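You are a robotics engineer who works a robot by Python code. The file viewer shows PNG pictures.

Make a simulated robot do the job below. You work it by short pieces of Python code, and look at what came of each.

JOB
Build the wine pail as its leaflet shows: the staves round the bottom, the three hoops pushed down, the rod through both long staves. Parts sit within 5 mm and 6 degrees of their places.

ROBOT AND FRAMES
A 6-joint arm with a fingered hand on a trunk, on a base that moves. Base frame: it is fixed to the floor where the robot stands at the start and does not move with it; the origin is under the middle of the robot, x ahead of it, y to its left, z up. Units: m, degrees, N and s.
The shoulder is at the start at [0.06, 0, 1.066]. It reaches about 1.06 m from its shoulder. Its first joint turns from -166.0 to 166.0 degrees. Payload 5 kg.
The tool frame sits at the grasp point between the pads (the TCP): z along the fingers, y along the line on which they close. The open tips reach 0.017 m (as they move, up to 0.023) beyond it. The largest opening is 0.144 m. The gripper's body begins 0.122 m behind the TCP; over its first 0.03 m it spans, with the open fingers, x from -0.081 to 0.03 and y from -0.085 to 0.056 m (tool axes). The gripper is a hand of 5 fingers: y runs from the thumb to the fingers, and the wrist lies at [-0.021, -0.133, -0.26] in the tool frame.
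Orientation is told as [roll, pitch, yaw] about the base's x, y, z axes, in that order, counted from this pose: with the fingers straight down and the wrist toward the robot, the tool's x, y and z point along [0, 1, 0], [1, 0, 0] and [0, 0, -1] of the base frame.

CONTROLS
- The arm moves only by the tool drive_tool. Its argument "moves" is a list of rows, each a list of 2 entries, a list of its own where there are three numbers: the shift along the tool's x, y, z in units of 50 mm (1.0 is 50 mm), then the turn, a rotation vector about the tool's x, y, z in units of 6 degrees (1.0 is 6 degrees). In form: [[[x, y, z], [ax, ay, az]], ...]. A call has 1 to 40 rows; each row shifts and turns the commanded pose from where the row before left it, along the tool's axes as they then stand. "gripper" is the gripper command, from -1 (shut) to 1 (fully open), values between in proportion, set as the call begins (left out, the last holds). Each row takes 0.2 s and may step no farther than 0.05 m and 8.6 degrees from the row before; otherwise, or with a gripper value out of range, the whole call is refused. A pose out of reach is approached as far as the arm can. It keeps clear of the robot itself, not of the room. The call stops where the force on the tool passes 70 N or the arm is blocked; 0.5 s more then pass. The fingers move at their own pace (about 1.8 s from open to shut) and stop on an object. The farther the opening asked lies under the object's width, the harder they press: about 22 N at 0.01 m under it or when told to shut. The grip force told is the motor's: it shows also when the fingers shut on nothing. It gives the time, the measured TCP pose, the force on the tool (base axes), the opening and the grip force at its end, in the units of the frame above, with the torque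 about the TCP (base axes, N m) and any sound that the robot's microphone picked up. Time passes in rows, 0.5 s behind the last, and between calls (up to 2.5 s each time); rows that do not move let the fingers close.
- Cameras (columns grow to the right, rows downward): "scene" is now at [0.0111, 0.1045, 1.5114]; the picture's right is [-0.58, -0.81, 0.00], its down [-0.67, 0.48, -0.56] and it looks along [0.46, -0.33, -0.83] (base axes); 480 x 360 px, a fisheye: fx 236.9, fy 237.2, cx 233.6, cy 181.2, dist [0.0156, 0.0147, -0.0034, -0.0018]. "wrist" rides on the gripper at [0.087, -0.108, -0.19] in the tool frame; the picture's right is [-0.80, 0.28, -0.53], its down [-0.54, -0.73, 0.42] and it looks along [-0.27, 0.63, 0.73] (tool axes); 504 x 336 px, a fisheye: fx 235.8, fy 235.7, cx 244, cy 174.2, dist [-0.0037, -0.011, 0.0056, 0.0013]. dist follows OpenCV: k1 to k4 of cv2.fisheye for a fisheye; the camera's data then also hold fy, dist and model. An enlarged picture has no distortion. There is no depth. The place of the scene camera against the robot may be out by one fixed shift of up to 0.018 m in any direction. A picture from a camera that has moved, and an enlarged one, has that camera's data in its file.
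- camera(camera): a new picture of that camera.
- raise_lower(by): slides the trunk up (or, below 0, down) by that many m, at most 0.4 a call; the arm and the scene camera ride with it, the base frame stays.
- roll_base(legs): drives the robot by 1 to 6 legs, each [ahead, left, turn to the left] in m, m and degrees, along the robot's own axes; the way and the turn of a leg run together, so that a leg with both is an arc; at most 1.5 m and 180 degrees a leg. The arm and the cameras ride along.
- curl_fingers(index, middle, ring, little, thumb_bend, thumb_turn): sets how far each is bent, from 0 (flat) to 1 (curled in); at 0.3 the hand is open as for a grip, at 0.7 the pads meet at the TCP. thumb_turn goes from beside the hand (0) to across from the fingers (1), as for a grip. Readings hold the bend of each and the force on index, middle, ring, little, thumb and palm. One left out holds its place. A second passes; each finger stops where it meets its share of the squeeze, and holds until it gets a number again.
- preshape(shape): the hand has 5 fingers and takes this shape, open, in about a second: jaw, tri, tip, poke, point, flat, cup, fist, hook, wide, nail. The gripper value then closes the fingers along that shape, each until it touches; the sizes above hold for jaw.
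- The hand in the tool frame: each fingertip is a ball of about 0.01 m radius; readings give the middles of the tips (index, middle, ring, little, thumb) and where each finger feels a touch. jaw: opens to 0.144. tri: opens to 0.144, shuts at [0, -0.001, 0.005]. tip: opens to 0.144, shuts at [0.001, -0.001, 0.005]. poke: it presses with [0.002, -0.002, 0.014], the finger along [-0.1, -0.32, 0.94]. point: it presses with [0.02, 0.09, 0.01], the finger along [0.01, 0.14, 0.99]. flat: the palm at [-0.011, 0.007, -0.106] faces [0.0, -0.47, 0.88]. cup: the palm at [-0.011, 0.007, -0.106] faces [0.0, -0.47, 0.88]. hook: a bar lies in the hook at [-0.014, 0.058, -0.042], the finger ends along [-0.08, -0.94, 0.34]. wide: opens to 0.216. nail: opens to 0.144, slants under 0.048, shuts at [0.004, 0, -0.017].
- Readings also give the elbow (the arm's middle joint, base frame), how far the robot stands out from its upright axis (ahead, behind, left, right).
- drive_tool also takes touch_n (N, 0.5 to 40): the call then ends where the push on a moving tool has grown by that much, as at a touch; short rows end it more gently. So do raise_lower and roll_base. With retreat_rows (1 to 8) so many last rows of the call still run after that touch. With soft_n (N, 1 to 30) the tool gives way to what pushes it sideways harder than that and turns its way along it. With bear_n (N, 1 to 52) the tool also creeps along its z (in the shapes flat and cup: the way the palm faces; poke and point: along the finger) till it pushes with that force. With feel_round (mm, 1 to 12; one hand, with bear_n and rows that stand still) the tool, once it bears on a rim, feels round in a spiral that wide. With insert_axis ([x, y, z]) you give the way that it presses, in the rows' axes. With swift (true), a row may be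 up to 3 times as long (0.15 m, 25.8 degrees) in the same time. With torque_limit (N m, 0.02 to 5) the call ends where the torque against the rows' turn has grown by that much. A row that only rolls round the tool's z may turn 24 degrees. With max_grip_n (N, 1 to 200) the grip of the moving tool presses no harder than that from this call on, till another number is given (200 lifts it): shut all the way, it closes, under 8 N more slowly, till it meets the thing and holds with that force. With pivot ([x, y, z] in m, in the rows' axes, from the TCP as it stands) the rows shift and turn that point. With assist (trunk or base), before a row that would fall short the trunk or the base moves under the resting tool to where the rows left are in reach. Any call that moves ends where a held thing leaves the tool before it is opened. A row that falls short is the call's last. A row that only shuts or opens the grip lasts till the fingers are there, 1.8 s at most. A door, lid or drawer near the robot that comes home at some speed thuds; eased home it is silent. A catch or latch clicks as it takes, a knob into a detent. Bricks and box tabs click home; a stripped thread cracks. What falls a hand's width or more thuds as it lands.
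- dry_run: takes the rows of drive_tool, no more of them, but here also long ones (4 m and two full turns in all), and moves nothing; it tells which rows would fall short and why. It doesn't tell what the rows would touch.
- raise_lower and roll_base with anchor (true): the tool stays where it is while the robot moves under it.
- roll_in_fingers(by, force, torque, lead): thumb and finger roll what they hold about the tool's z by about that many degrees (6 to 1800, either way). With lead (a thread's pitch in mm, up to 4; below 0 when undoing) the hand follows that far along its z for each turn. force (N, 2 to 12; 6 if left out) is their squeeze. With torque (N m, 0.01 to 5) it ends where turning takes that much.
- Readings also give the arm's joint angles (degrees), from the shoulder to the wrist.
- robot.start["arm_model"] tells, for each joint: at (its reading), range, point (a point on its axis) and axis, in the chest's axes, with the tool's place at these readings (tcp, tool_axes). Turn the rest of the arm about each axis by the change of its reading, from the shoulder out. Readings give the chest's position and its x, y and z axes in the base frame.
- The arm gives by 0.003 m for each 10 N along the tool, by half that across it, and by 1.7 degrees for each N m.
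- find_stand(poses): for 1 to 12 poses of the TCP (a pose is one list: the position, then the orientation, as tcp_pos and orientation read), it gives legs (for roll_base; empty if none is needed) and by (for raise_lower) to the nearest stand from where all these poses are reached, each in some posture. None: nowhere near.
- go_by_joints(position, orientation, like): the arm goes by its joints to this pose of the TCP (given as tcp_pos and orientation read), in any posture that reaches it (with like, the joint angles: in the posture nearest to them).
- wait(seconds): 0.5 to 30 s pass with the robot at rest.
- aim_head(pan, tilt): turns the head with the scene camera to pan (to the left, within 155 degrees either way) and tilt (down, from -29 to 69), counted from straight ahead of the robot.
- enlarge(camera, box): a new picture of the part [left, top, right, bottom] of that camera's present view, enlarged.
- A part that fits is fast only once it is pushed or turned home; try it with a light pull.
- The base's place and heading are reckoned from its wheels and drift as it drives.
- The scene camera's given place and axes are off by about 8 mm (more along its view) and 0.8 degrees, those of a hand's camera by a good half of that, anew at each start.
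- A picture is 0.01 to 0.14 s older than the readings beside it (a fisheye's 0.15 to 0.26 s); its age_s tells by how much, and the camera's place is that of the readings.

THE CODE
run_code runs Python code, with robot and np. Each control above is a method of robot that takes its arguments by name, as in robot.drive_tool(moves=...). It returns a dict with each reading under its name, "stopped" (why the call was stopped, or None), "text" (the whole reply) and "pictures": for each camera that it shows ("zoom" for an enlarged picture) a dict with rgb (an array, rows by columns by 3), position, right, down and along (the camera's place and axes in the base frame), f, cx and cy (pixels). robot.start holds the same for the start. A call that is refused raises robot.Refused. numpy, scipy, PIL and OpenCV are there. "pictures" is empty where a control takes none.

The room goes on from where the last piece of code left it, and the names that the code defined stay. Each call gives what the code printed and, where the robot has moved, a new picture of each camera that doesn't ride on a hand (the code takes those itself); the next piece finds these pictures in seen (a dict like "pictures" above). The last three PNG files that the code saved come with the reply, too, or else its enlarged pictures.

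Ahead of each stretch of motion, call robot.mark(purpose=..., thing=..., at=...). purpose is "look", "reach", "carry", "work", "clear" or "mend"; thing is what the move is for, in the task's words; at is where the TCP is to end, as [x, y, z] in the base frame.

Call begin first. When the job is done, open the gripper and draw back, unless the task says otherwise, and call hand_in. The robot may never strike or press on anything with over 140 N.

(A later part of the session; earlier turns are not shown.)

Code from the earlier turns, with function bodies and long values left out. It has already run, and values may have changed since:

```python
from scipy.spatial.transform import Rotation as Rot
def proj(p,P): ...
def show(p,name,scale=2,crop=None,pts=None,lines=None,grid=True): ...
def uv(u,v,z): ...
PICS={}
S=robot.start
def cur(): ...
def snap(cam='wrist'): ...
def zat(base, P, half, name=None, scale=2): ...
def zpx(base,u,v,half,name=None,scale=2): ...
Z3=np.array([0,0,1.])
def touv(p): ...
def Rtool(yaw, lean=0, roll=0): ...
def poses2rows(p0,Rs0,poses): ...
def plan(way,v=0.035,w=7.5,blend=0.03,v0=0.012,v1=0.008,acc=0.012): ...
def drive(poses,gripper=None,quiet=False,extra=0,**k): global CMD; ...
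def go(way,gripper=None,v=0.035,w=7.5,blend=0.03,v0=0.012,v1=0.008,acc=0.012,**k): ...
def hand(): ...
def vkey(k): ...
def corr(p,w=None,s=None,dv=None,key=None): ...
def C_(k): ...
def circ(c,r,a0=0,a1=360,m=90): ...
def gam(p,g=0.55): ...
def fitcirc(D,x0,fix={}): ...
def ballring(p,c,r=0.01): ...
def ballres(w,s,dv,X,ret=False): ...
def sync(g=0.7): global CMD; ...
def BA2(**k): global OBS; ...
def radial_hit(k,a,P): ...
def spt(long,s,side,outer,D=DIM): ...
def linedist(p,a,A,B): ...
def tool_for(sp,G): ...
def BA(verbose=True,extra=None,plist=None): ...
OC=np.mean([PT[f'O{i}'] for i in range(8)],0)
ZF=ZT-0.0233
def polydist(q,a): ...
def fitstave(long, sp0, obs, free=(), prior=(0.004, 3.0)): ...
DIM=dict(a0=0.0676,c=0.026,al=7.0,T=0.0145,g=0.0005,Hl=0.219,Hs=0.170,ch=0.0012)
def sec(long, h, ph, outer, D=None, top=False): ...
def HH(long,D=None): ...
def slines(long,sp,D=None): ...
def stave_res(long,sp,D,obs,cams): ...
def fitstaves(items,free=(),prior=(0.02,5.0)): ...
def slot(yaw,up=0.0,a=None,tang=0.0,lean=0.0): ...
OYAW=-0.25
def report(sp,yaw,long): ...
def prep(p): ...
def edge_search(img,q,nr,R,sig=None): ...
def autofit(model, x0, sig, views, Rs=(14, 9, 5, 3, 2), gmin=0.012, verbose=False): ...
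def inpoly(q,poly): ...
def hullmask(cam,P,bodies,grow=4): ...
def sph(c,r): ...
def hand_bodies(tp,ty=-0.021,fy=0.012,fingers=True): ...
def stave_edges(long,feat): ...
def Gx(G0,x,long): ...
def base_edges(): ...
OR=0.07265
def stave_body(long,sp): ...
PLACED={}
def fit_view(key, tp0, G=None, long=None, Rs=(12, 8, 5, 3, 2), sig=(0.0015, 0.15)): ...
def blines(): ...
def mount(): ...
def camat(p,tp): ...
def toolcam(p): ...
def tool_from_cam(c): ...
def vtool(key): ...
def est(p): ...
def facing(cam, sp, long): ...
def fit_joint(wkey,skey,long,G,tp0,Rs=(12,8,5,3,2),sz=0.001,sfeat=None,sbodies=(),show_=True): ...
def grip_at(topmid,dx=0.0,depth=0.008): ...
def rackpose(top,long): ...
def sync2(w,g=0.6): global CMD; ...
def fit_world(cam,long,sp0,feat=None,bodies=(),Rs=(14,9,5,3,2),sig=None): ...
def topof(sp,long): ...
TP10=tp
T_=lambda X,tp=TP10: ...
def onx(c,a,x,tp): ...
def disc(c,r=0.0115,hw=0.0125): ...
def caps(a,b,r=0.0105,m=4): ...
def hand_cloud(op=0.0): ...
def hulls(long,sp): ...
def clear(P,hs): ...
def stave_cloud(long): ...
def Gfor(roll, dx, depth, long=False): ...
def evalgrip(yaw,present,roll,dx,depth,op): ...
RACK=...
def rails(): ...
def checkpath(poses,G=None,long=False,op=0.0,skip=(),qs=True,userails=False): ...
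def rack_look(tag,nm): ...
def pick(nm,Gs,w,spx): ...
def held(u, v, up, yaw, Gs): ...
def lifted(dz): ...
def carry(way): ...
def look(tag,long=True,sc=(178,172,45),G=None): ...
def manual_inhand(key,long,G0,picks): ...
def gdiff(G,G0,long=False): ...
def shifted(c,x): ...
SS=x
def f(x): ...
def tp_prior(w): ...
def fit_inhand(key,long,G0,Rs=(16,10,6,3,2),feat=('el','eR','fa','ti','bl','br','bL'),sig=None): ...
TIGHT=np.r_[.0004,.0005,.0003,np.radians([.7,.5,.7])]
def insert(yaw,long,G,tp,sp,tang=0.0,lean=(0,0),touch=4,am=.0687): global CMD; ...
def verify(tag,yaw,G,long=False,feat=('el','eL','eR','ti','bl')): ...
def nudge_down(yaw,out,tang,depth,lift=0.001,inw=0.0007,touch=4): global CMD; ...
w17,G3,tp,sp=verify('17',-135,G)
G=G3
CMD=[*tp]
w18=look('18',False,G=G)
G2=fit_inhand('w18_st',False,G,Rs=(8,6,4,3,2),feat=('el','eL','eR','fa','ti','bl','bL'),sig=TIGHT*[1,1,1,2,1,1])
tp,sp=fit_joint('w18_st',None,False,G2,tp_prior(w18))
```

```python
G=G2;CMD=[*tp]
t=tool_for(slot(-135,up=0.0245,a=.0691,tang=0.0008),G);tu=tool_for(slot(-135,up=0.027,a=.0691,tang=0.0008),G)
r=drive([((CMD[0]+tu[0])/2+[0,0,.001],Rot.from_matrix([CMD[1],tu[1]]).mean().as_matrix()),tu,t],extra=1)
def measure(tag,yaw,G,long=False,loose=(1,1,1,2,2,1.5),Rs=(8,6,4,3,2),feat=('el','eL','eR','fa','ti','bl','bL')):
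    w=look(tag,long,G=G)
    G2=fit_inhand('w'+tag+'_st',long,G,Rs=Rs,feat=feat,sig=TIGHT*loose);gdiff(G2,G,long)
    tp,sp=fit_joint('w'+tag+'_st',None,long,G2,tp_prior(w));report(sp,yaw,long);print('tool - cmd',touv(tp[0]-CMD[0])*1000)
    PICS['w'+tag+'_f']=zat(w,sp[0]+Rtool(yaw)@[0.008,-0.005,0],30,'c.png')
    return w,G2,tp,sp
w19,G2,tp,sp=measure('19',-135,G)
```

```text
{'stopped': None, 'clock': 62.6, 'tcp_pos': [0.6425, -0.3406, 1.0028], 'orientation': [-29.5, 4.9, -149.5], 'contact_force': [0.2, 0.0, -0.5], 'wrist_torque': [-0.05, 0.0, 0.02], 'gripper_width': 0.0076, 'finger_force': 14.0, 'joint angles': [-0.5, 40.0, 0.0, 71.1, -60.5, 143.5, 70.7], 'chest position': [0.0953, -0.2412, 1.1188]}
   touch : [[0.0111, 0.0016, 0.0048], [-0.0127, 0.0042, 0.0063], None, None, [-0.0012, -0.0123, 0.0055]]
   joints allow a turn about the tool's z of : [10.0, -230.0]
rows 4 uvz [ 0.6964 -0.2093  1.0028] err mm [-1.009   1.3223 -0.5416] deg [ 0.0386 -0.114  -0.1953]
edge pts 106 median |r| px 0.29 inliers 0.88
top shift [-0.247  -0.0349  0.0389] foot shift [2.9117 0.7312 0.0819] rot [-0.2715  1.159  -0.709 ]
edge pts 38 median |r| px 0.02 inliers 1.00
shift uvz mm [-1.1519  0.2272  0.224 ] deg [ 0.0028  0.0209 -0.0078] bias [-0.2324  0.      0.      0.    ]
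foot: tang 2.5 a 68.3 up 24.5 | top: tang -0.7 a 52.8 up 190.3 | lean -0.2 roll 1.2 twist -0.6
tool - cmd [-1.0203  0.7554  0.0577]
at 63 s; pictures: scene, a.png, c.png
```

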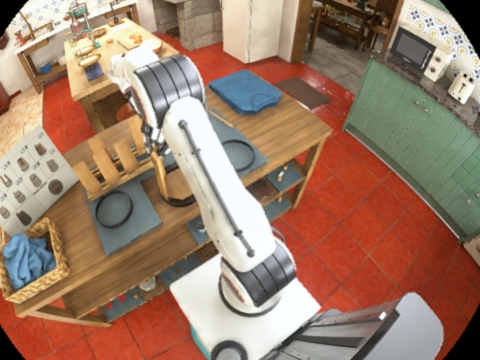

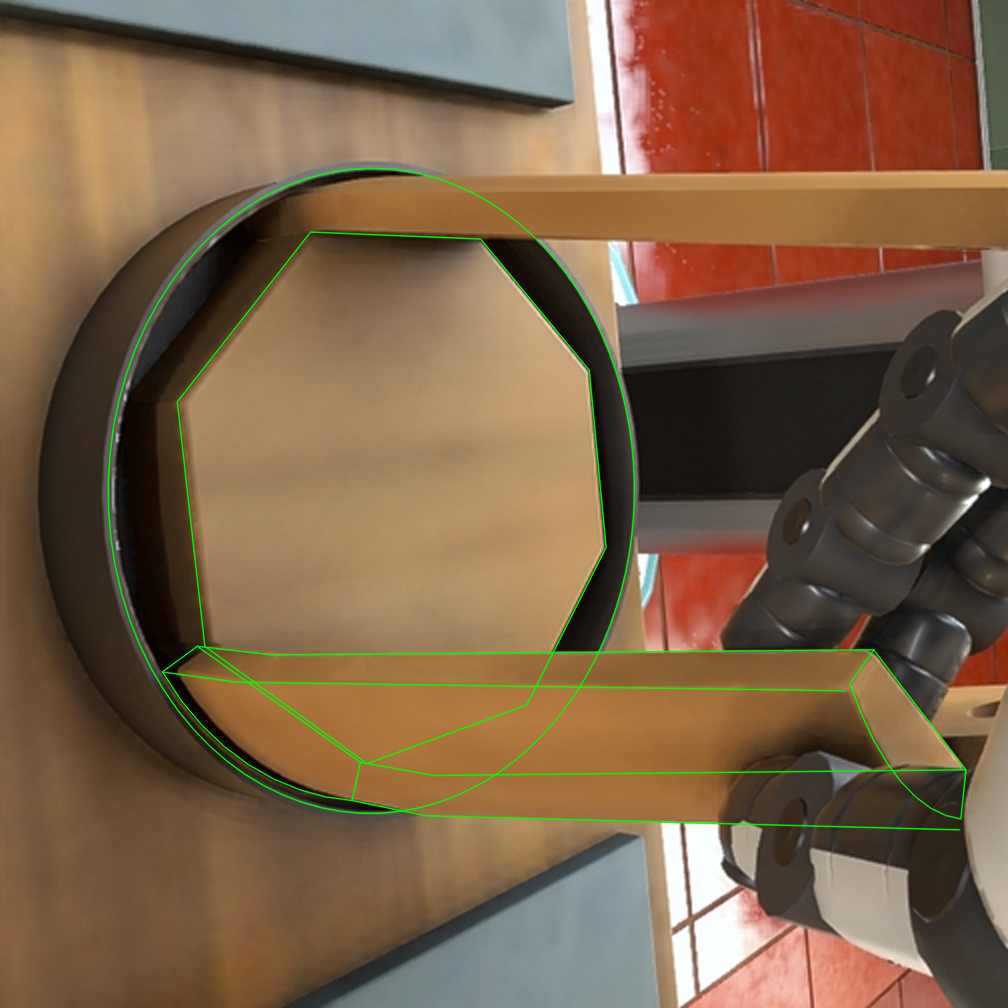

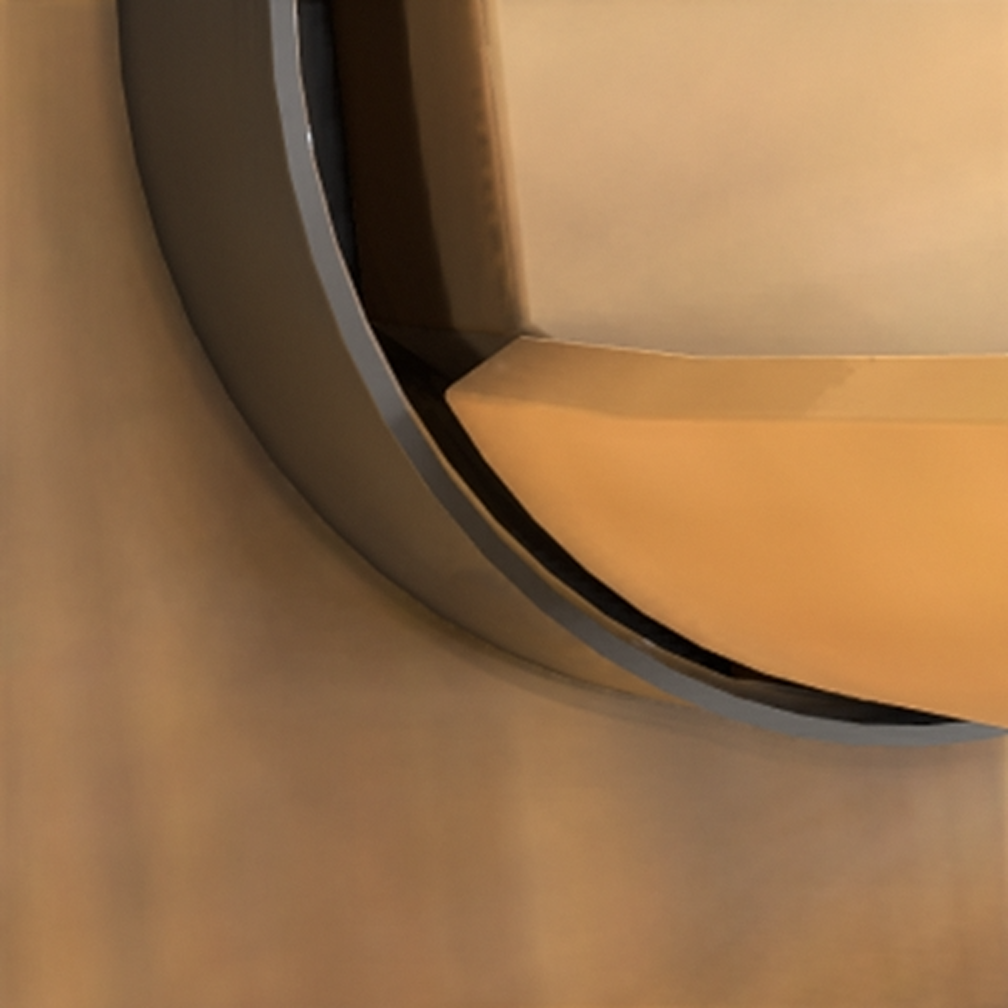

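```python
G=G2;CMD=[*tp];Rh=Rtool(-135);p0,R0_=CMD
robot.mark(purpose='carry',thing='short stave',at=list(map(float,p0-[0,0,0.0245])))
poses=[(p0-Rh[:,1]*o+Rh[:,0]*t_-[0,0,z],R0_) for z,o,t_ in [(0.0012,.0004,0),(0.0035,.0005,0),(0.007,.0005,0),(0.011,.0003,0.0002),(0.016,0,0.0004),(0.020,-.0004,0.0006),(0.023,-.0006,0.0007),(0.025,-.0006,0.0007),(0.027,-.0006,0.0007),(0.029,-.0006,0.0007)]]
r=drive(poses,touch_n=4);hand()
w20,G3,tp,sp=verify('20',-135,G)
```

```text
{'stopped': "stopped in row 10: the force on the tool changed by as much as was asked; the commanded pose now lies on the row's line, as far along as the tool got", 'clock': 65.3, 'tcp_pos': [0.64, -0.3421, 0.9779], 'orientation': [-29.7, 4.9, -149.4], 'contact_force': [-0.6, -0.1, 0.0], 'wrist_torque': [0.05, 0.0, -0.03], 'gripper_width': 0.0077, 'finger_force': 13.4, 'joint angles': [-0.4, 41.1, 0.0, 73.0, -56.0, 137.5, 75.3], 'chest position': [0.0952, -0.2412, 1.1188]}
   touch : [[0.0118, 0.0017, 0.0049], [-0.013, 0.0044, 0.0047], None, None, [-0.001, -0.0116, 0.0047]]
   joints allow a turn about the tool's z of : [20.0, -230.0]
   stopped in row 10 : the force on the tool changed by as much as was asked; the commanded pose now lies on the row's line, as far along as the tool got
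rows 10 uvz [ 0.6943 -0.2113  0.9779] err mm [0. 0. 0.] deg [0. 0. 0.]
{'shape': 'tri', 'bend': [0.7, 0.69, 1.0, 1.0, 0.66, 1.0], 'finger forces': [8.6, 5.4, 0.0, 0.0, 14.0, 0.0], 'fingertips': [[0.0114, 0.0099, 0.005], [-0.0125, 0.0112, 0.0052], [-0.0348, -0.0069, -0.0938], [-0.0522, -0.0078, -0.0998], [0.0001, -0.0208, 0.0036]], 'gripper_width': 0.0077, 'finger_force': 13.4}
edge pts 83 median |r| px 0.39 inliers 0.96
top shift [-0.3892  0.1065 -0.0089] foot shift [-0.4533 -1.6283 -0.1875] rot [ 0.5998 -0.0571  0.339 ]
edge pts 39 median |r| px 0.07 inliers 1.00
shift uvz mm [ 0.3768  0.1567 -0.0708] deg [-0.0123  0.0025 -0.0108] bias [-0.0114  0.      0.      0.    ]
foot: tang 2.3 a 68.8 up -1.6 | top: tang -0.5 a 51.2 up 164.1 | lean 0.5 roll 1.0 twist -0.2
at 65 s; pictures: scene, a.png, b.png
```

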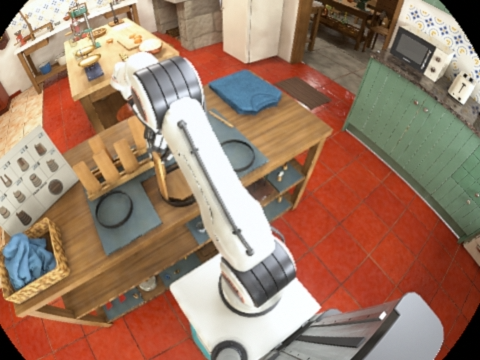

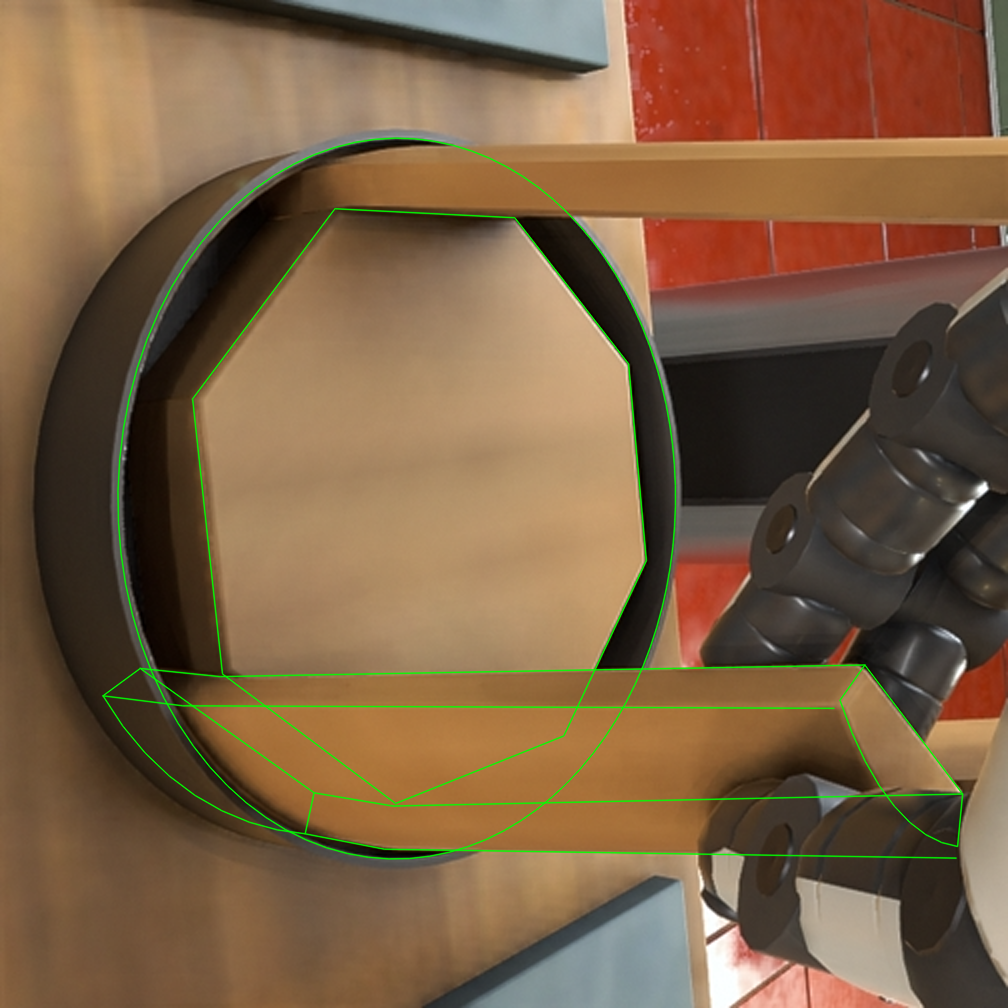

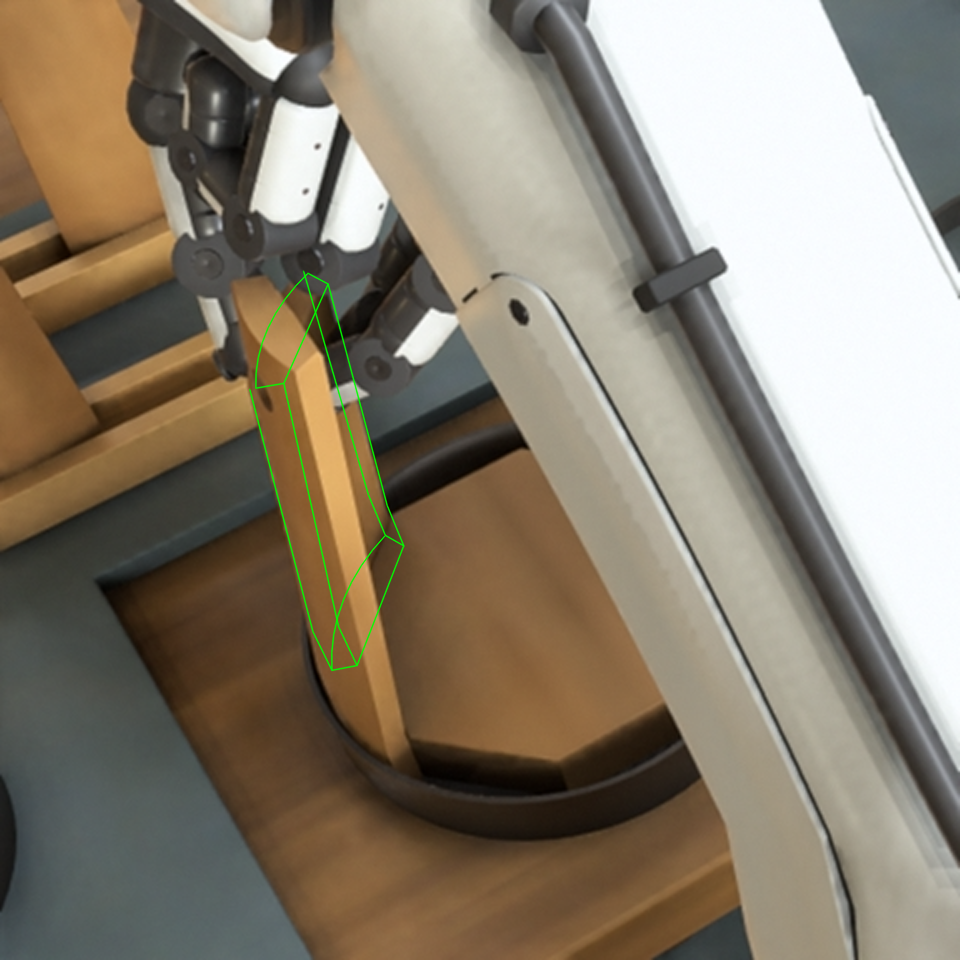

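```python
PLACED[-135]=(False,slot(-135,tang=0.001));PLACED[-90]=(True,slot(-90,tang=0.0005,lean=0.3))
GB2=Gfor(10,-.002,.009)
def leave_to(nm,Gs,via,w,up=0.055):
    global CMD
    CMD=[*est(w)];p0,R0_=CMD
    tg=tool_for(rackpose(RACK[nm],False),Gs);ax=Rtool(0,7)[:,2]
    way=[(p0+[0,0,up],R0_)]+via+[(tg[0]-ax*0.06,tg[1]),(tg[0]-ax*0.036,tg[1])]
    poses=plan([tuple(CMD)]+way,blend=0.015,v0=0.008,acc=0.01)
    checkpath(poses,op=0.013);return poses,tg
poses,tg=leave_to('F3',GB2,[(uv(.745,-.185,1.065),Rtool(-110,5,25)),(uv(.80,-.15,1.06),Rtool(-55,6,18))],w20)
```

```text
24 rows; clear mm {('hand', 'F3'): (14.6, 23), ('hand', -90): (5.5, 3), ('hand', 90): (10.4, 0), ('hand', -135): (8.9, 0)}
q min [-18.  22.  58. -82.  47.  10.   0.] max [ -0.  42.  92. -35. 153.  74.   0.] step [2. 2. 4. 7. 7. 7. 0.] min|j6| 47.0
at 65 s; pictures: none, as the robot has not moved
```

```python
def release_and_go(poses,tg,thing='short stave'):
    robot.mark(purpose='clear',thing='short stave',at=list(map(float,CMD[0]+[0,0,0.055])))
    drive([],gripper=-0.47,extra=2,quiet=True);print(S['contact_force'],S['finger forces'],S['gripper_width'])
    robot.mark(purpose='reach',thing=thing,at=list(map(float,tg[0])))
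    return drive(poses,extra=1)
r=release_and_go(poses,tg)
w21,spx=rack_look('21','F3')
PICS['s21']=snap('scene');PICS['s21_st']=zpx(PICS['s21'],178,172,45,'b.png');show(w21,'c.png')
```

```text
[0.0, -0.7, 0.8] [0.1, 0.0, 0.0, 0.0, 0.0, 0.0] 0.038
{'stopped': None, 'clock': 72.5, 'tcp_pos': [0.81, -0.2786, 1.0278], 'orientation': [-10.2, 7.4, -11.0], 'contact_force': [-0.1, 0.2, 0.1], 'wrist_torque': [0.03, 0.0, 0.04], 'gripper_width': 0.0382, 'finger_force': 0.0, 'joint angles': [-13.3, 22.5, 0.0, 91.0, -34.7, 47.4, 10.2], 'chest position': [0.0951, -0.2408, 1.1188]}
   joints allow a turn about the tool's z of : [100.0, -100.0]
rows 25 uvz [ 0.8487 -0.116   1.0278] err mm [0.5639 1.4539 1.0747] deg [-0.1177  0.4307  0.2251]
edge pts 72 median |r| px 0.22 inliers 0.93
F3 top [ 0.8487 -0.1155  0.9995] was [ 0.8486 -0.1155  0.9995] rot [ 0.9112 -0.0068  0.376 ]
at 72 s; pictures: scene, a.png, b.png, c.png
```

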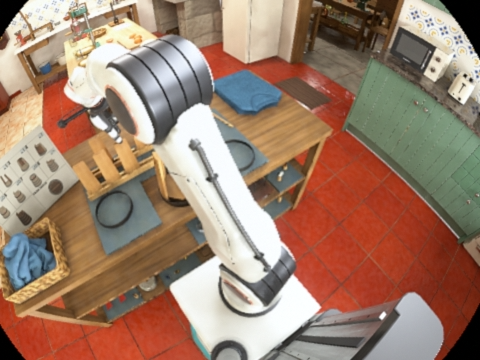

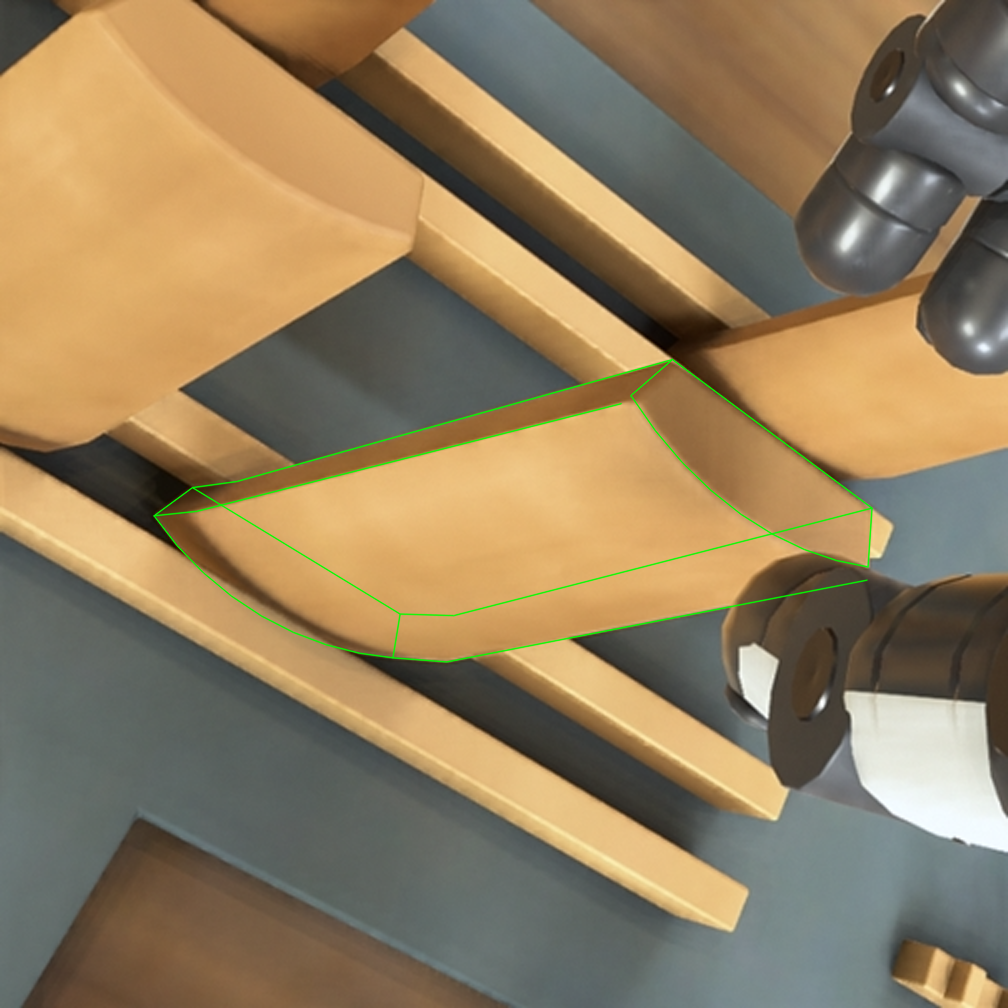

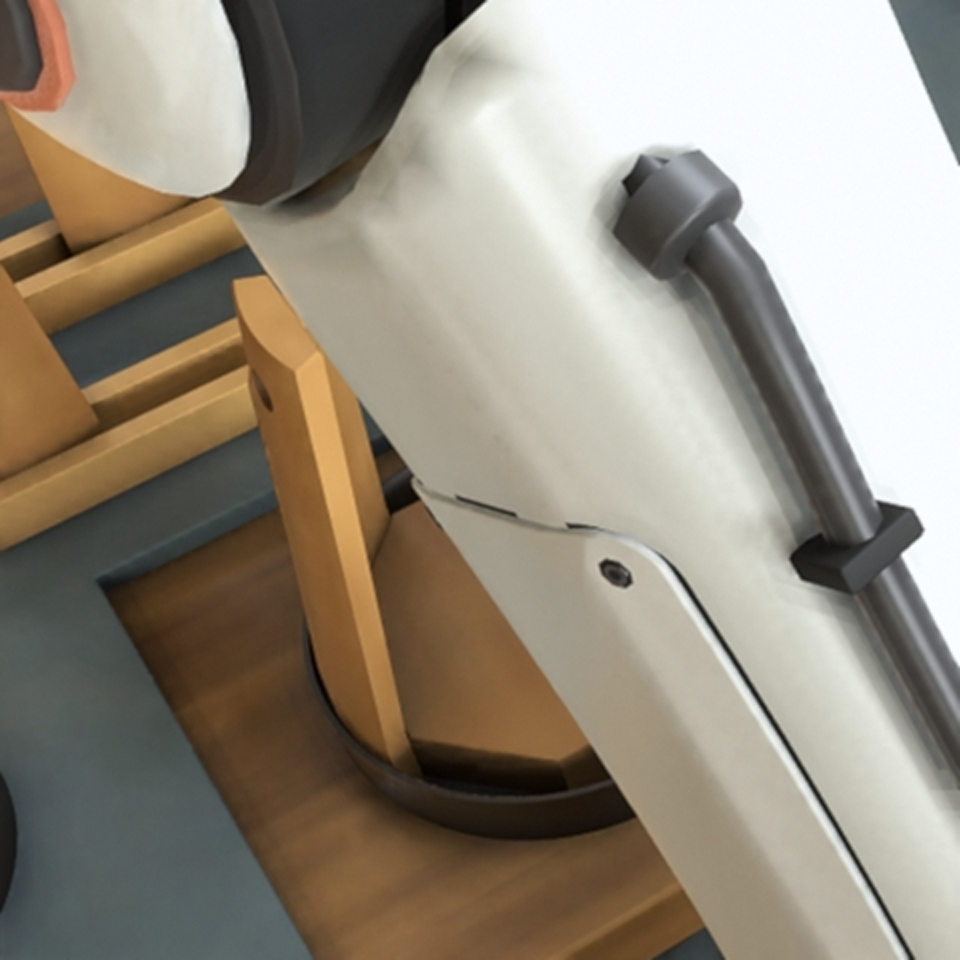

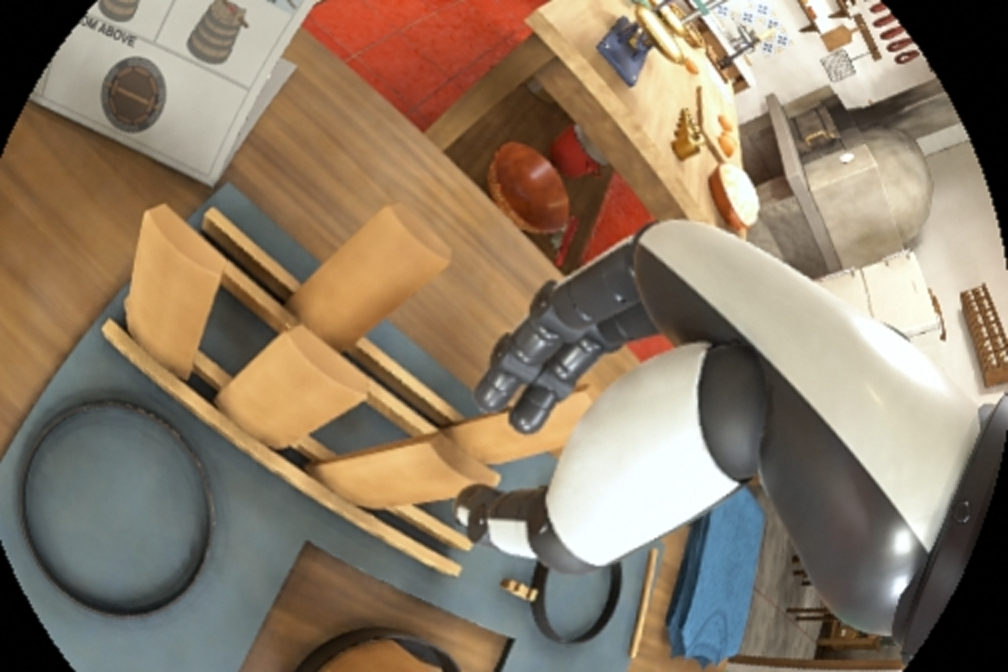

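```python
PICS['w21_h1']=zpx(w21,60,252,60)
def pick(nm,Gs,w,spx,grip=20):
    sync2(w)
    top=0.5*(topof(spx,False)+RACK[nm]);top[2]=RACK[nm][2]
    tg=tool_for(rackpose(top,False),Gs)
    go([tg],v=0.014,v0=0.008,v1=0.004,acc=0.006,quiet=True)
    drive([],gripper=-1,extra=2,max_grip_n=grip);hand();RACK.pop(nm)
pick('F3',GB2,w21,spx)
hov=tool_for(slot(-225,up=0.034,a=.083,tang=-0.002),GB2);hov2=tool_for(slot(-225,up=0.042,a=.083,tang=-0.002),GB2)
way=[held(.82,-.135,.053,-12,GB2),held(.79,-.19,.053,-70,GB2),held(.775,-.25,.053,-140,GB2),held(.745,-.295,.05,-200,GB2),hov2,hov]
poses=carry(way);checkpath(poses,GB2);print(robot.dry_run(moves=poses2rows(*CMD,poses))['text'])
```

```text
{'stopped': None, 'clock': 75.4, 'tcp_pos': [0.8057, -0.2763, 0.9903], 'orientation': [-10.0, 6.7, -11.0], 'contact_force': [-0.7, 0.6, 0.3], 'wrist_torque': [0.05, 0.02, 0.03], 'gripper_width': 0.0117, 'finger_force': 20.0, 'joint angles': [-13.4, 23.6, 0.0, 94.9, -36.0, 41.3, 15.8], 'chest position': [0.0952, -0.2408, 1.1188]}
   mean force : [-0.11, 0.26, 0.08]
   touch : [[0.0121, 0.0055, 0.005], [-0.0124, 0.0063, 0.0053], None, None, [0.001, -0.0083, 0.0051]]
   joints allow a turn about the tool's z of : [110.0, -110.0]
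rows 2 uvz [ 0.844  -0.1145  0.9903] err mm [ 0.4955  2.9173 -0.6936] deg [-0.0578 -0.2944  0.2   ]
{'shape': 'tri', 'bend': [0.68, 0.68, 0.96, 0.97, 0.66, 1.0], 'finger forces': [4.3, 5.7, 0.0, 0.0, 10.3, 0.0], 'fingertips': [[0.0123, 0.0138, 0.006], [-0.0133, 0.0134, 0.0057], [-0.0348, -0.0095, -0.081], [-0.0508, -0.0109, -0.0893], [-0.0002, -0.0164, 0.0038]], 'gripper_width': 0.0117, 'finger_force': 20.0}
36 rows; clear mm {('hand', 90): (-3.4, 35), ('held', 'F2'): (22.8, 0), ('held', 90): (7.5, 35)}
q min [-15.  18.  61. -63.  42.  12.   0.] max [ 16.  41.  96. -14. 140. 165.   0.] step [2. 3. 6. 6. 6. 9. 0.] min|j6| 42.0
every row is in reach
fingertips at the last pose, as now bent (base frame): [[0.619, -0.419, 1.008], [0.639, -0.405, 1.011], [0.651, -0.413, 1.103], [0.663, -0.405, 1.115], [0.645, -0.438, 1.014]]
at 75 s; pictures: scene, 203_zoom.png
```

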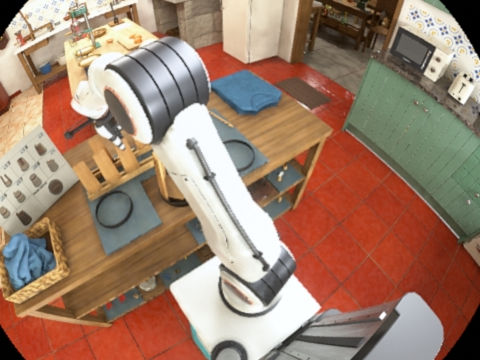

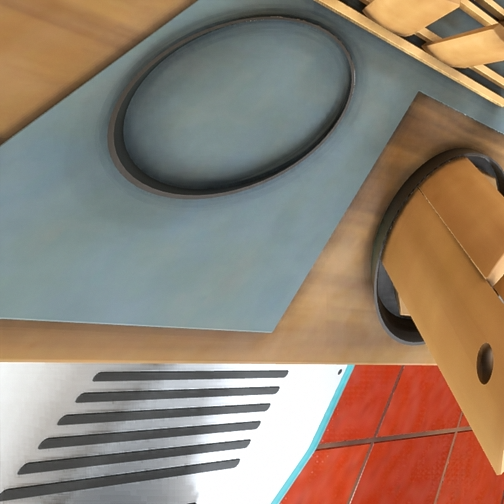

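```python
hov=tool_for(slot(-225,up=0.034,a=.078,tang=-0.012),GB2);hov2=tool_for(slot(-225,up=0.042,a=.079,tang=-0.013),GB2)
way=[held(.82,-.135,.053,-12,GB2),held(.79,-.19,.053,-70,GB2),held(.775,-.235,.053,-140,GB2),held(.745,-.27,.05,-200,GB2),hov2,hov]
poses=carry(way);checkpath(poses,GB2)
m1=tool_for(slot(-225,up=0.029,a=.069,tang=-0.0005),GB2)
checkpath(plan([hov,m1],v=.002,v0=.002,v1=.002)[1:],GB2,qs=False) if False else None
Hc=np.concatenate(list(hand_cloud(0).values()))
for t in plan([hov,m1],v=.003,v0=.003,v1=.003):print(round(clear(t[0]+Hc@t[1].T,hulls(*PLACED[90]))*1000,1),end=' ')
```

```text
36 rows; clear mm {('hand', -90): (19.6, 35), ('hand', 90): (1.8, 35), ('hand', -135): (22.6, 35), ('held', 'F2'): (22.8, 0), ('held', 90): (14.4, 35)}
q min [-15.  18.  61. -63.  42.  12.   0.] max [ 15.  41.  96. -13. 140. 166.   0.] step [2. 3. 5. 6. 5. 8. 0.] min|j6| 42.0
1.5 -0.4 -1.2 -1.5 -1.7 -1.9
at 75 s; pictures: none, as the robot has not moved
```

```python
def slot(yaw,up=0.0,a=None,tang=0.0,lean=0.0,roll=0.0):
    Rh=Rtool(yaw+OYAW);a=DIM['a0'] if a is None else a
    return np.r_[OC[:2],ZF+up]-Rh[:,1]*a+Rh[:,0]*tang,Rtool(yaw+OYAW,lean)@Rot.from_euler('y',roll,degrees=True).as_matrix()
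HC=hand_cloud(0);Sc=stave_cloud(False)
def clr(sp,G,names):
    t=tool_for(sp,G);hs=sum([hulls(*PLACED[k]) for k in names],[])
    return {**{k:round(float(clear(t[0]+P@t[1].T,hs))*1000,1) for k,P in HC.items() if k in('idx','mid','ring')},'held':round(float(clear(sp[0]+Sc@sp[1].T,hs))*1000,1)}
for kw in [dict(up=.034,a=.076,tang=-.009,roll=2.5,lean=1.5),dict(up=.029,a=.069,tang=-.0005,roll=2.5,lean=1),dict(up=.02,a=.069,tang=-.0003,roll=2.2,lean=0.8),dict(up=.01,a=.0685,tang=0,roll=1.6,lean=.4),dict(up=0,a=.068,tang=0,roll=0.8,lean=0),dict(up=0,a=.068,tang=0,roll=0,lean=0)]:
    print(kw,clr(slot(-225,**kw),GB2,[90,-90,-135]))
hov=tool_for(slot(-225,up=.034,a=.076,tang=-.009,roll=2.5,lean=1.5),GB2);hov2=(hov[0]+[0,0,.008],hov[1])
way=[held(.82,-.135,.053,-12,GB2),held(.79,-.19,.053,-70,GB2),held(.775,-.235,.053,-140,GB2),held(.74,-.265,.05,-200,GB2),hov2,hov]
poses=carry(way);checkpath(poses,GB2);print(robot.dry_run(moves=poses2rows(*CMD,poses+[tool_for(slot(-225,roll=.8),GB2)]))['text'])
```

```text
{'up': 0.034, 'a': 0.076, 'tang': -0.009, 'roll': 2.5, 'lean': 1.5} {'idx': 7.1, 'mid': 13.0, 'ring': 26.3, 'held': 11.4}
{'up': 0.029, 'a': 0.069, 'tang': -0.0005, 'roll': 2.5, 'lean': 1} {'idx': 5.2, 'mid': 14.2, 'ring': 21.8, 'held': 0.9}
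{'up': 0.02, 'a': 0.069, 'tang': -0.0003, 'roll': 2.2, 'lean': 0.8} {'idx': 5.2, 'mid': 16.6, 'ring': 20.7, 'held': 0.7}
{'up': 0.01, 'a': 0.0685, 'tang': 0, 'roll': 1.6, 'lean': 0.4} {'idx': 4.5, 'mid': 19.9, 'ring': 19.8, 'held': 0.3}
{'up': 0, 'a': 0.068, 'tang': 0, 'roll': 0.8, 'lean': 0} {'idx': 3.7, 'mid': 23.6, 'ring': 19.7, 'held': 0.1}
{'up': 0, 'a': 0.068, 'tang': 0, 'roll': 0, 'lean': 0} {'idx': 2.1, 'mid': 23.2, 'ring': 21.9, 'held': -0.4}
36 rows; clear mm {('hand', -90): (12.6, 34), ('hand', 90): (6.5, 34), ('hand', -135): (18.2, 35), ('held', 'F2'): (22.8, 0), ('held', 90): (11.4, 35)}
q min [-15.  18.  61. -63.  42.  12.   0.] max [ 13.  41.  96. -15. 139. 170.   0.] step [2. 3. 5. 5. 6. 9. 0.] min|j6| 42.0
every row is in reach
fingertips at the last pose, as now bent (base frame): [[0.61, -0.407, 0.974], [0.631, -0.393, 0.977], [0.644, -0.4, 1.069], [0.656, -0.391, 1.08], [0.637, -0.426, 0.981]]
at 75 s; pictures: scene
```

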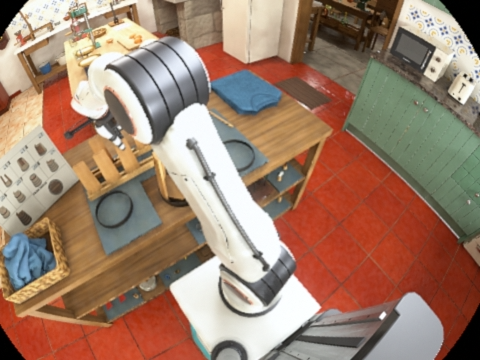

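```python
robot.mark(purpose='carry',thing='short stave',at=list(map(float,tool_for(slot(-225),GB2)[0])))
r=drive(poses,extra=1);hand()
w22=look('22',False,G=GB2)
G=fit_inhand('w22_st',False,GB2,Rs=(20,14,9,6,3,2),feat=('el','eR','fa','ti','bl','bL'));gdiff(G,GB2)
tp,sp=fit_joint('w22_st',None,False,G,tp_prior(w22),Rs=(16,12,8,5,3,2));report(sp,-225,False);print('tool - cmd',touv(tp[0]-CMD[0])*1000)
show(shifted(corr(PICS['s22_st']),SS),'b.png',lines=slines(False,sp)+slines(*PLACED[90]))
```

```text
{'stopped': None, 'clock': 83.6, 'tcp_pos': [0.6391, -0.4083, 1.0161], 'orientation': [-7.6, 8.4, 123.9], 'contact_force': [0.0, -0.5, -1.4], 'wrist_torque': [-0.03, 0.03, -0.05], 'gripper_width': 0.0111, 'finger_force': 19.9, 'joint angles': [13.0, 25.3, 0.0, 87.9, -14.5, 107.9, 169.7], 'chest position': [0.0946, -0.2423, 1.118]}
   touch : [[0.0122, 0.0064, 0.0046], [-0.0129, 0.0065, 0.0051], None, None, [-0.0002, -0.0085, 0.0041]]
   joints allow a turn about the tool's z of : [0.0, -200.0]
rows 37 uvz [ 0.7062 -0.2764  1.0161] err mm [-0.9537  0.4437 -0.943 ] deg [ 0.1474 -0.0522  0.0607]
{'shape': 'tri', 'bend': [0.69, 0.68, 1.0, 1.0, 0.67, 1.0], 'finger forces': [8.6, 9.1, 0.0, 0.1, 17.5, 0.1], 'fingertips': [[0.0123, 0.0138, 0.006], [-0.0134, 0.0136, 0.0046], [-0.0363, -0.0062, -0.0932], [-0.052, -0.0067, -0.1005], [-0.0002, -0.0164, 0.0038]], 'gripper_width': 0.0111, 'finger_force': 19.9}
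edge pts 79 median |r| px 0.23 inliers 1.00
top shift [-1.8861  4.2113 -0.1348] foot shift [-3.0688 -2.1073 -0.8784] rot [ 2.1831 -0.5704  1.3745]
edge pts 15 median |r| px 0.21 inliers 1.00
shift uvz mm [0.8334 0.5291 0.0909] deg [ 0.0087 -0.0035  0.0019] bias [-0.2855  0.      0.      0.    ]
foot: tang -13.3 a 78.3 up 34.4 | top: tang -19.0 a 51.7 up 198.7 | lean 3.6 roll 1.8 twist 1.3
tool - cmd [ 0.9111  0.3178 -0.3947]
at 84 s; pictures: scene, a.png, b.png
```

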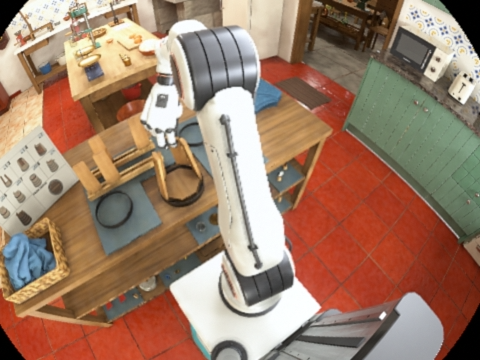

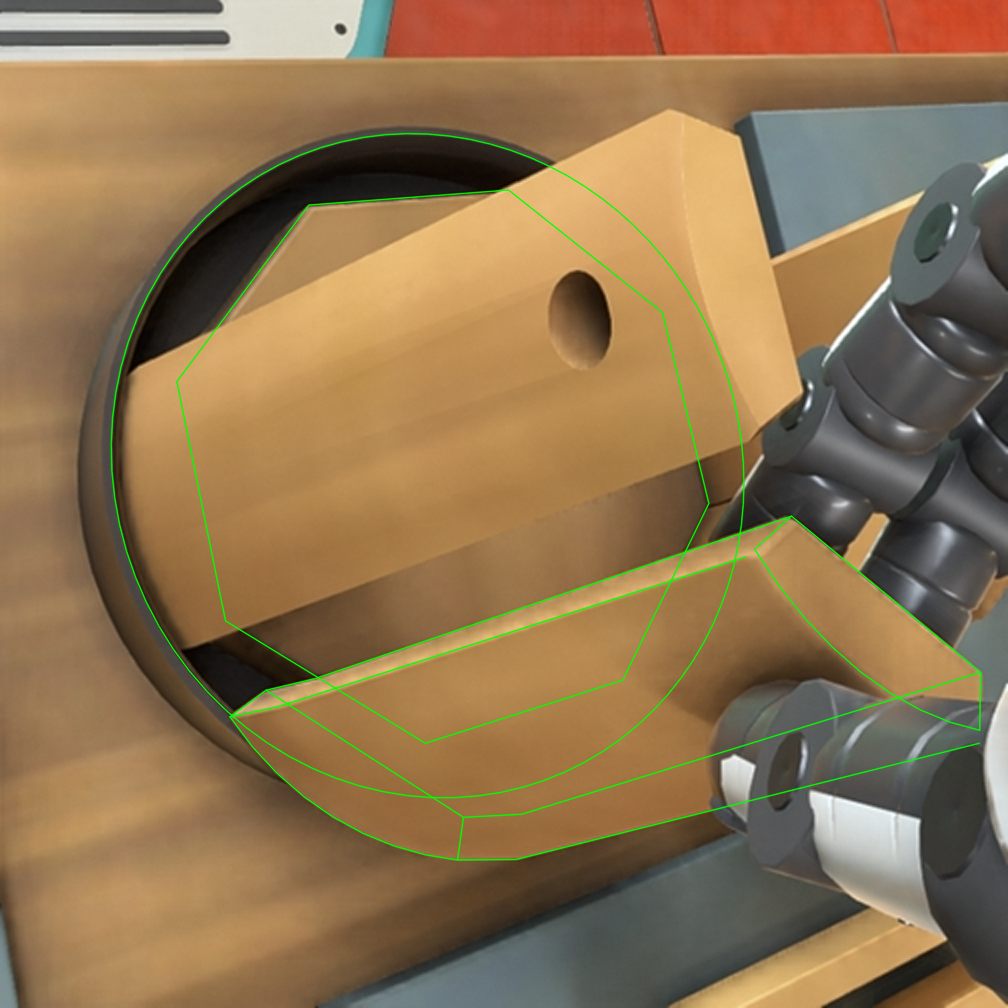

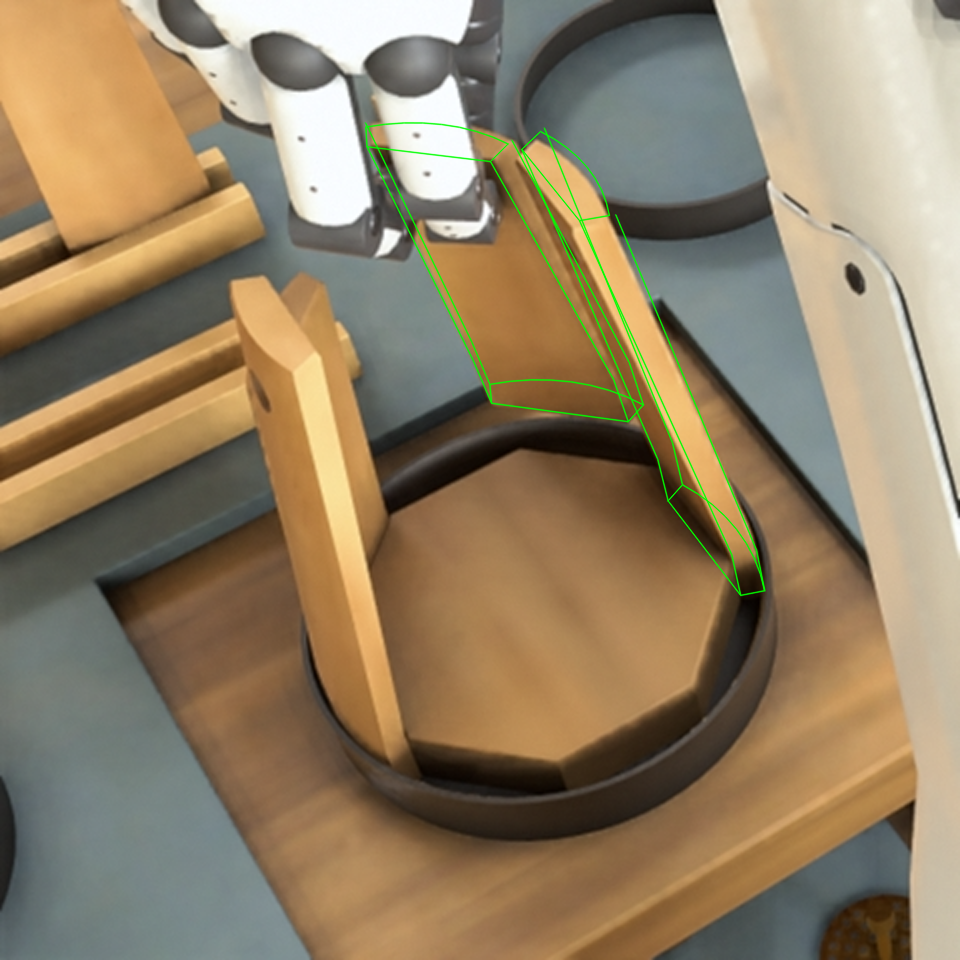

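```python
RING=dict(rt=0.0872,zt=-0.001,rb=0.0857,zb=-0.0305)
def ring_sil(cam,Rg_=None):
    Rg_=Rg_ or RING;a=np.radians(np.arange(0,360,5.));d=np.c_[np.cos(a),np.sin(a),0*a];t=np.c_[-d[:,1],d[:,0],0*a]
    k=(Rg_['rt']-Rg_['rb'])/(Rg_['zt']-Rg_['zb']);nrm=d-k*Z3
    Pt=OC+d*Rg_['rt']+Z3*Rg_['zt'];Pb=OC+d*Rg_['rb']+Z3*Rg_['zb']
    v=cam['position']-Pt;f=(v*nrm).sum(1)/np.linalg.norm(v,axis=1)
    P=np.where((f>0)[:,None],Pb,Pt);return P,P+t*0.001,f>0,np.abs(f)>0.04
rows=[]
for k,c,bod in [('w2_bot',C_('w2_bot'),[]),('w1_bot',C_('w1_bot'),[]),('s2_bot',C_('s2_bot'),[]),('w10_st',camat(PICS['w10_st'],TP10),[stave_body(True,slot(90,up=.034,a=.073)),stave_body(True,slot(-90))]+hand_bodies(TP10))]:
    P,T,near,m=ring_sil(c);m=m&hullmask(c,P,bod,5);rad=(P-OC)*[1,1,0];rad/=np.linalg.norm(rad,axis=1)[:,None]
    def model(x):
        dP=rad*np.where(near,x[0],x[1])[:,None];return [(c,P+dP,T+dP,m)]
    x,_=autofit(model,np.zeros(2),np.ones(2)*.003,[prep(PICS[k])],(5,3,2),gmin=.04,verbose=True);print(k,x*1000,near.sum())
```

```text
edge pts 55 median |r| px 0.49 inliers 1.00
w2_bot [0.     0.0799] 11
edge pts 69 median |r| px 0.24 inliers 1.00
w1_bot [0.566  0.5249] 27
edge pts 67 median |r| px 0.50 inliers 0.93
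s2_bot [-0.5237  0.2663] 31
edge pts 29 median |r| px 0.24 inliers 1.00
w10_st [ 0.1403 -0.3722] 19
at 84 s; pictures: none, as the robot has not moved
```

```python
def fit_all(wkey,skey,long,G0,tp0,Rs=(12,8,5,3,2),gsig=None,wfeat=('el','eR','fa','ti','bl','bL'),sfeat=None,smask=None,tsig=.0015,occ=None):
    pw=PICS[wkey];P,T=base_edges();x0=np.zeros(16)
    tpx=lambda x:(tp0[0]+x[:3],Rot.from_rotvec(x[3:6]).as_matrix()@tp0[1])
    Gq=lambda x:Gx(G0,x[10:16],long)
    def spx(x):
        t=tpx(x);g=Gq(x);return t[0]+t[1]@g[0],t[1]@g[1]
    sp0=spx(x0);others=[stave_body(lg,s_) for lg,s_ in PLACED.values()];hb=hand_bodies(tp0)
    near_w=[stave_body(lg,s_) for k_,(lg,s_) in PLACED.items() if occ and k_ in occ]
    bodies=hb+others+[stave_body(long,sp0)];cw=camat(pw,tp0)
    Pr,Tr,_,mr=ring_sil(cw);mw=hullmask(cw,P,bodies,6);mr&=hullmask(cw,Pr,bodies,6)
    Pw,Tw=stave_edges(long,wfeat);m1=hullmask(cw,sp0[0]+Pw@sp0[1].T,hand_bodies(tp0,fingers=False)+near_w)
    views=[prep(pw)]*3
    if skey:
        cs=shifted(corr(PICS[skey]),SS);ms=hullmask(cs,P,bodies,5);Ps,Ts=stave_edges(long,sfeat or facing(cs,sp0,long))
        m2=hullmask(cs,sp0[0]+Ps@sp0[1].T,hb+others,2);Pq,Tq,_,mq=ring_sil(cs);mq&=hullmask(cs,Pq,bodies,5)
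        if smask is not None:
            ok=lambda X:~inpoly((proj(cs,X)+.5)*2-.5,smask);ms&=ok(P);m2&=ok(sp0[0]+Ps@sp0[1].T);mq&=ok(Pq)
        views+=[prep(PICS[skey])]*3
    def model(x):
        c=camat(pw,tpx(x));k=1+x[6]/OR;s_=spx(x);W=lambda A:s_[0]+A@s_[1].T
        out=[(c,OC+(P-OC)*k,OC+(T-OC)*k,mw),(c,Pr,Tr,mr),(c,W(Pw),W(Tw),m1)]
        if skey:
            c2=shifted(cs,x[7:9]);k=1+x[9]/OR;out+=[(c2,OC+(P-OC)*k,OC+(T-OC)*k,ms),(c2,Pq,Tq,mq),(c2,W(Ps),W(Ts),m2)]
        return out
    gs=np.r_[.002,.002,.0008,np.radians([2,2,2])] if gsig is None else gsig
    x,data=autofit(model,x0,np.r_[tsig,tsig,.0007,np.radians([.15]*3),.0004,.0005,.0005,.0004,gs],views,Rs,gmin=0.015,verbose=True)
    print('used',[int(d[2].sum()) for d in data],'shift uvz',(touv(x[:3])*1000).round(1),'deg',np.degrees(x[3:6]).round(2),'bias',(x[6:10]*1000).round(2))
    tp=tpx(x);sp=spx(x);L=slines(long,sp)+blines()
    show(camat(pw,tp),'a.png',lines=L)
    if skey:show(shifted(cs,x[7:9]),'b.png',lines=L)
    return tp,Gq(x),sp
tp,G2,sp=fit_all('w22_st','s22_st',False,G,tp_prior(w22),sfeat=('el','eL','er','fi','bL'));gdiff(G2,GB2);report(sp,-225,False)
```

```text
edge pts 248 median |r| px 0.24 inliers 0.97
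used [15, 27, 80, 40, 43, 43] shift uvz [-2.2 -0.4 -0.8] deg [ 0.26 -0.02  0.04] bias [ 2.68  0.44 -0.26  0.01]
top shift [-1.7848  4.1581 -0.2026] foot shift [-3.092  -2.1112 -0.9404] rot [ 2.1659 -0.6019  1.2776]
foot: tang -11.0 a 76.3 up 33.5 | top: tang -16.1 a 50.3 up 198.0 | lean 3.4 roll 1.6 twist 1.2
at 84 s; pictures: a.png, b.png
```

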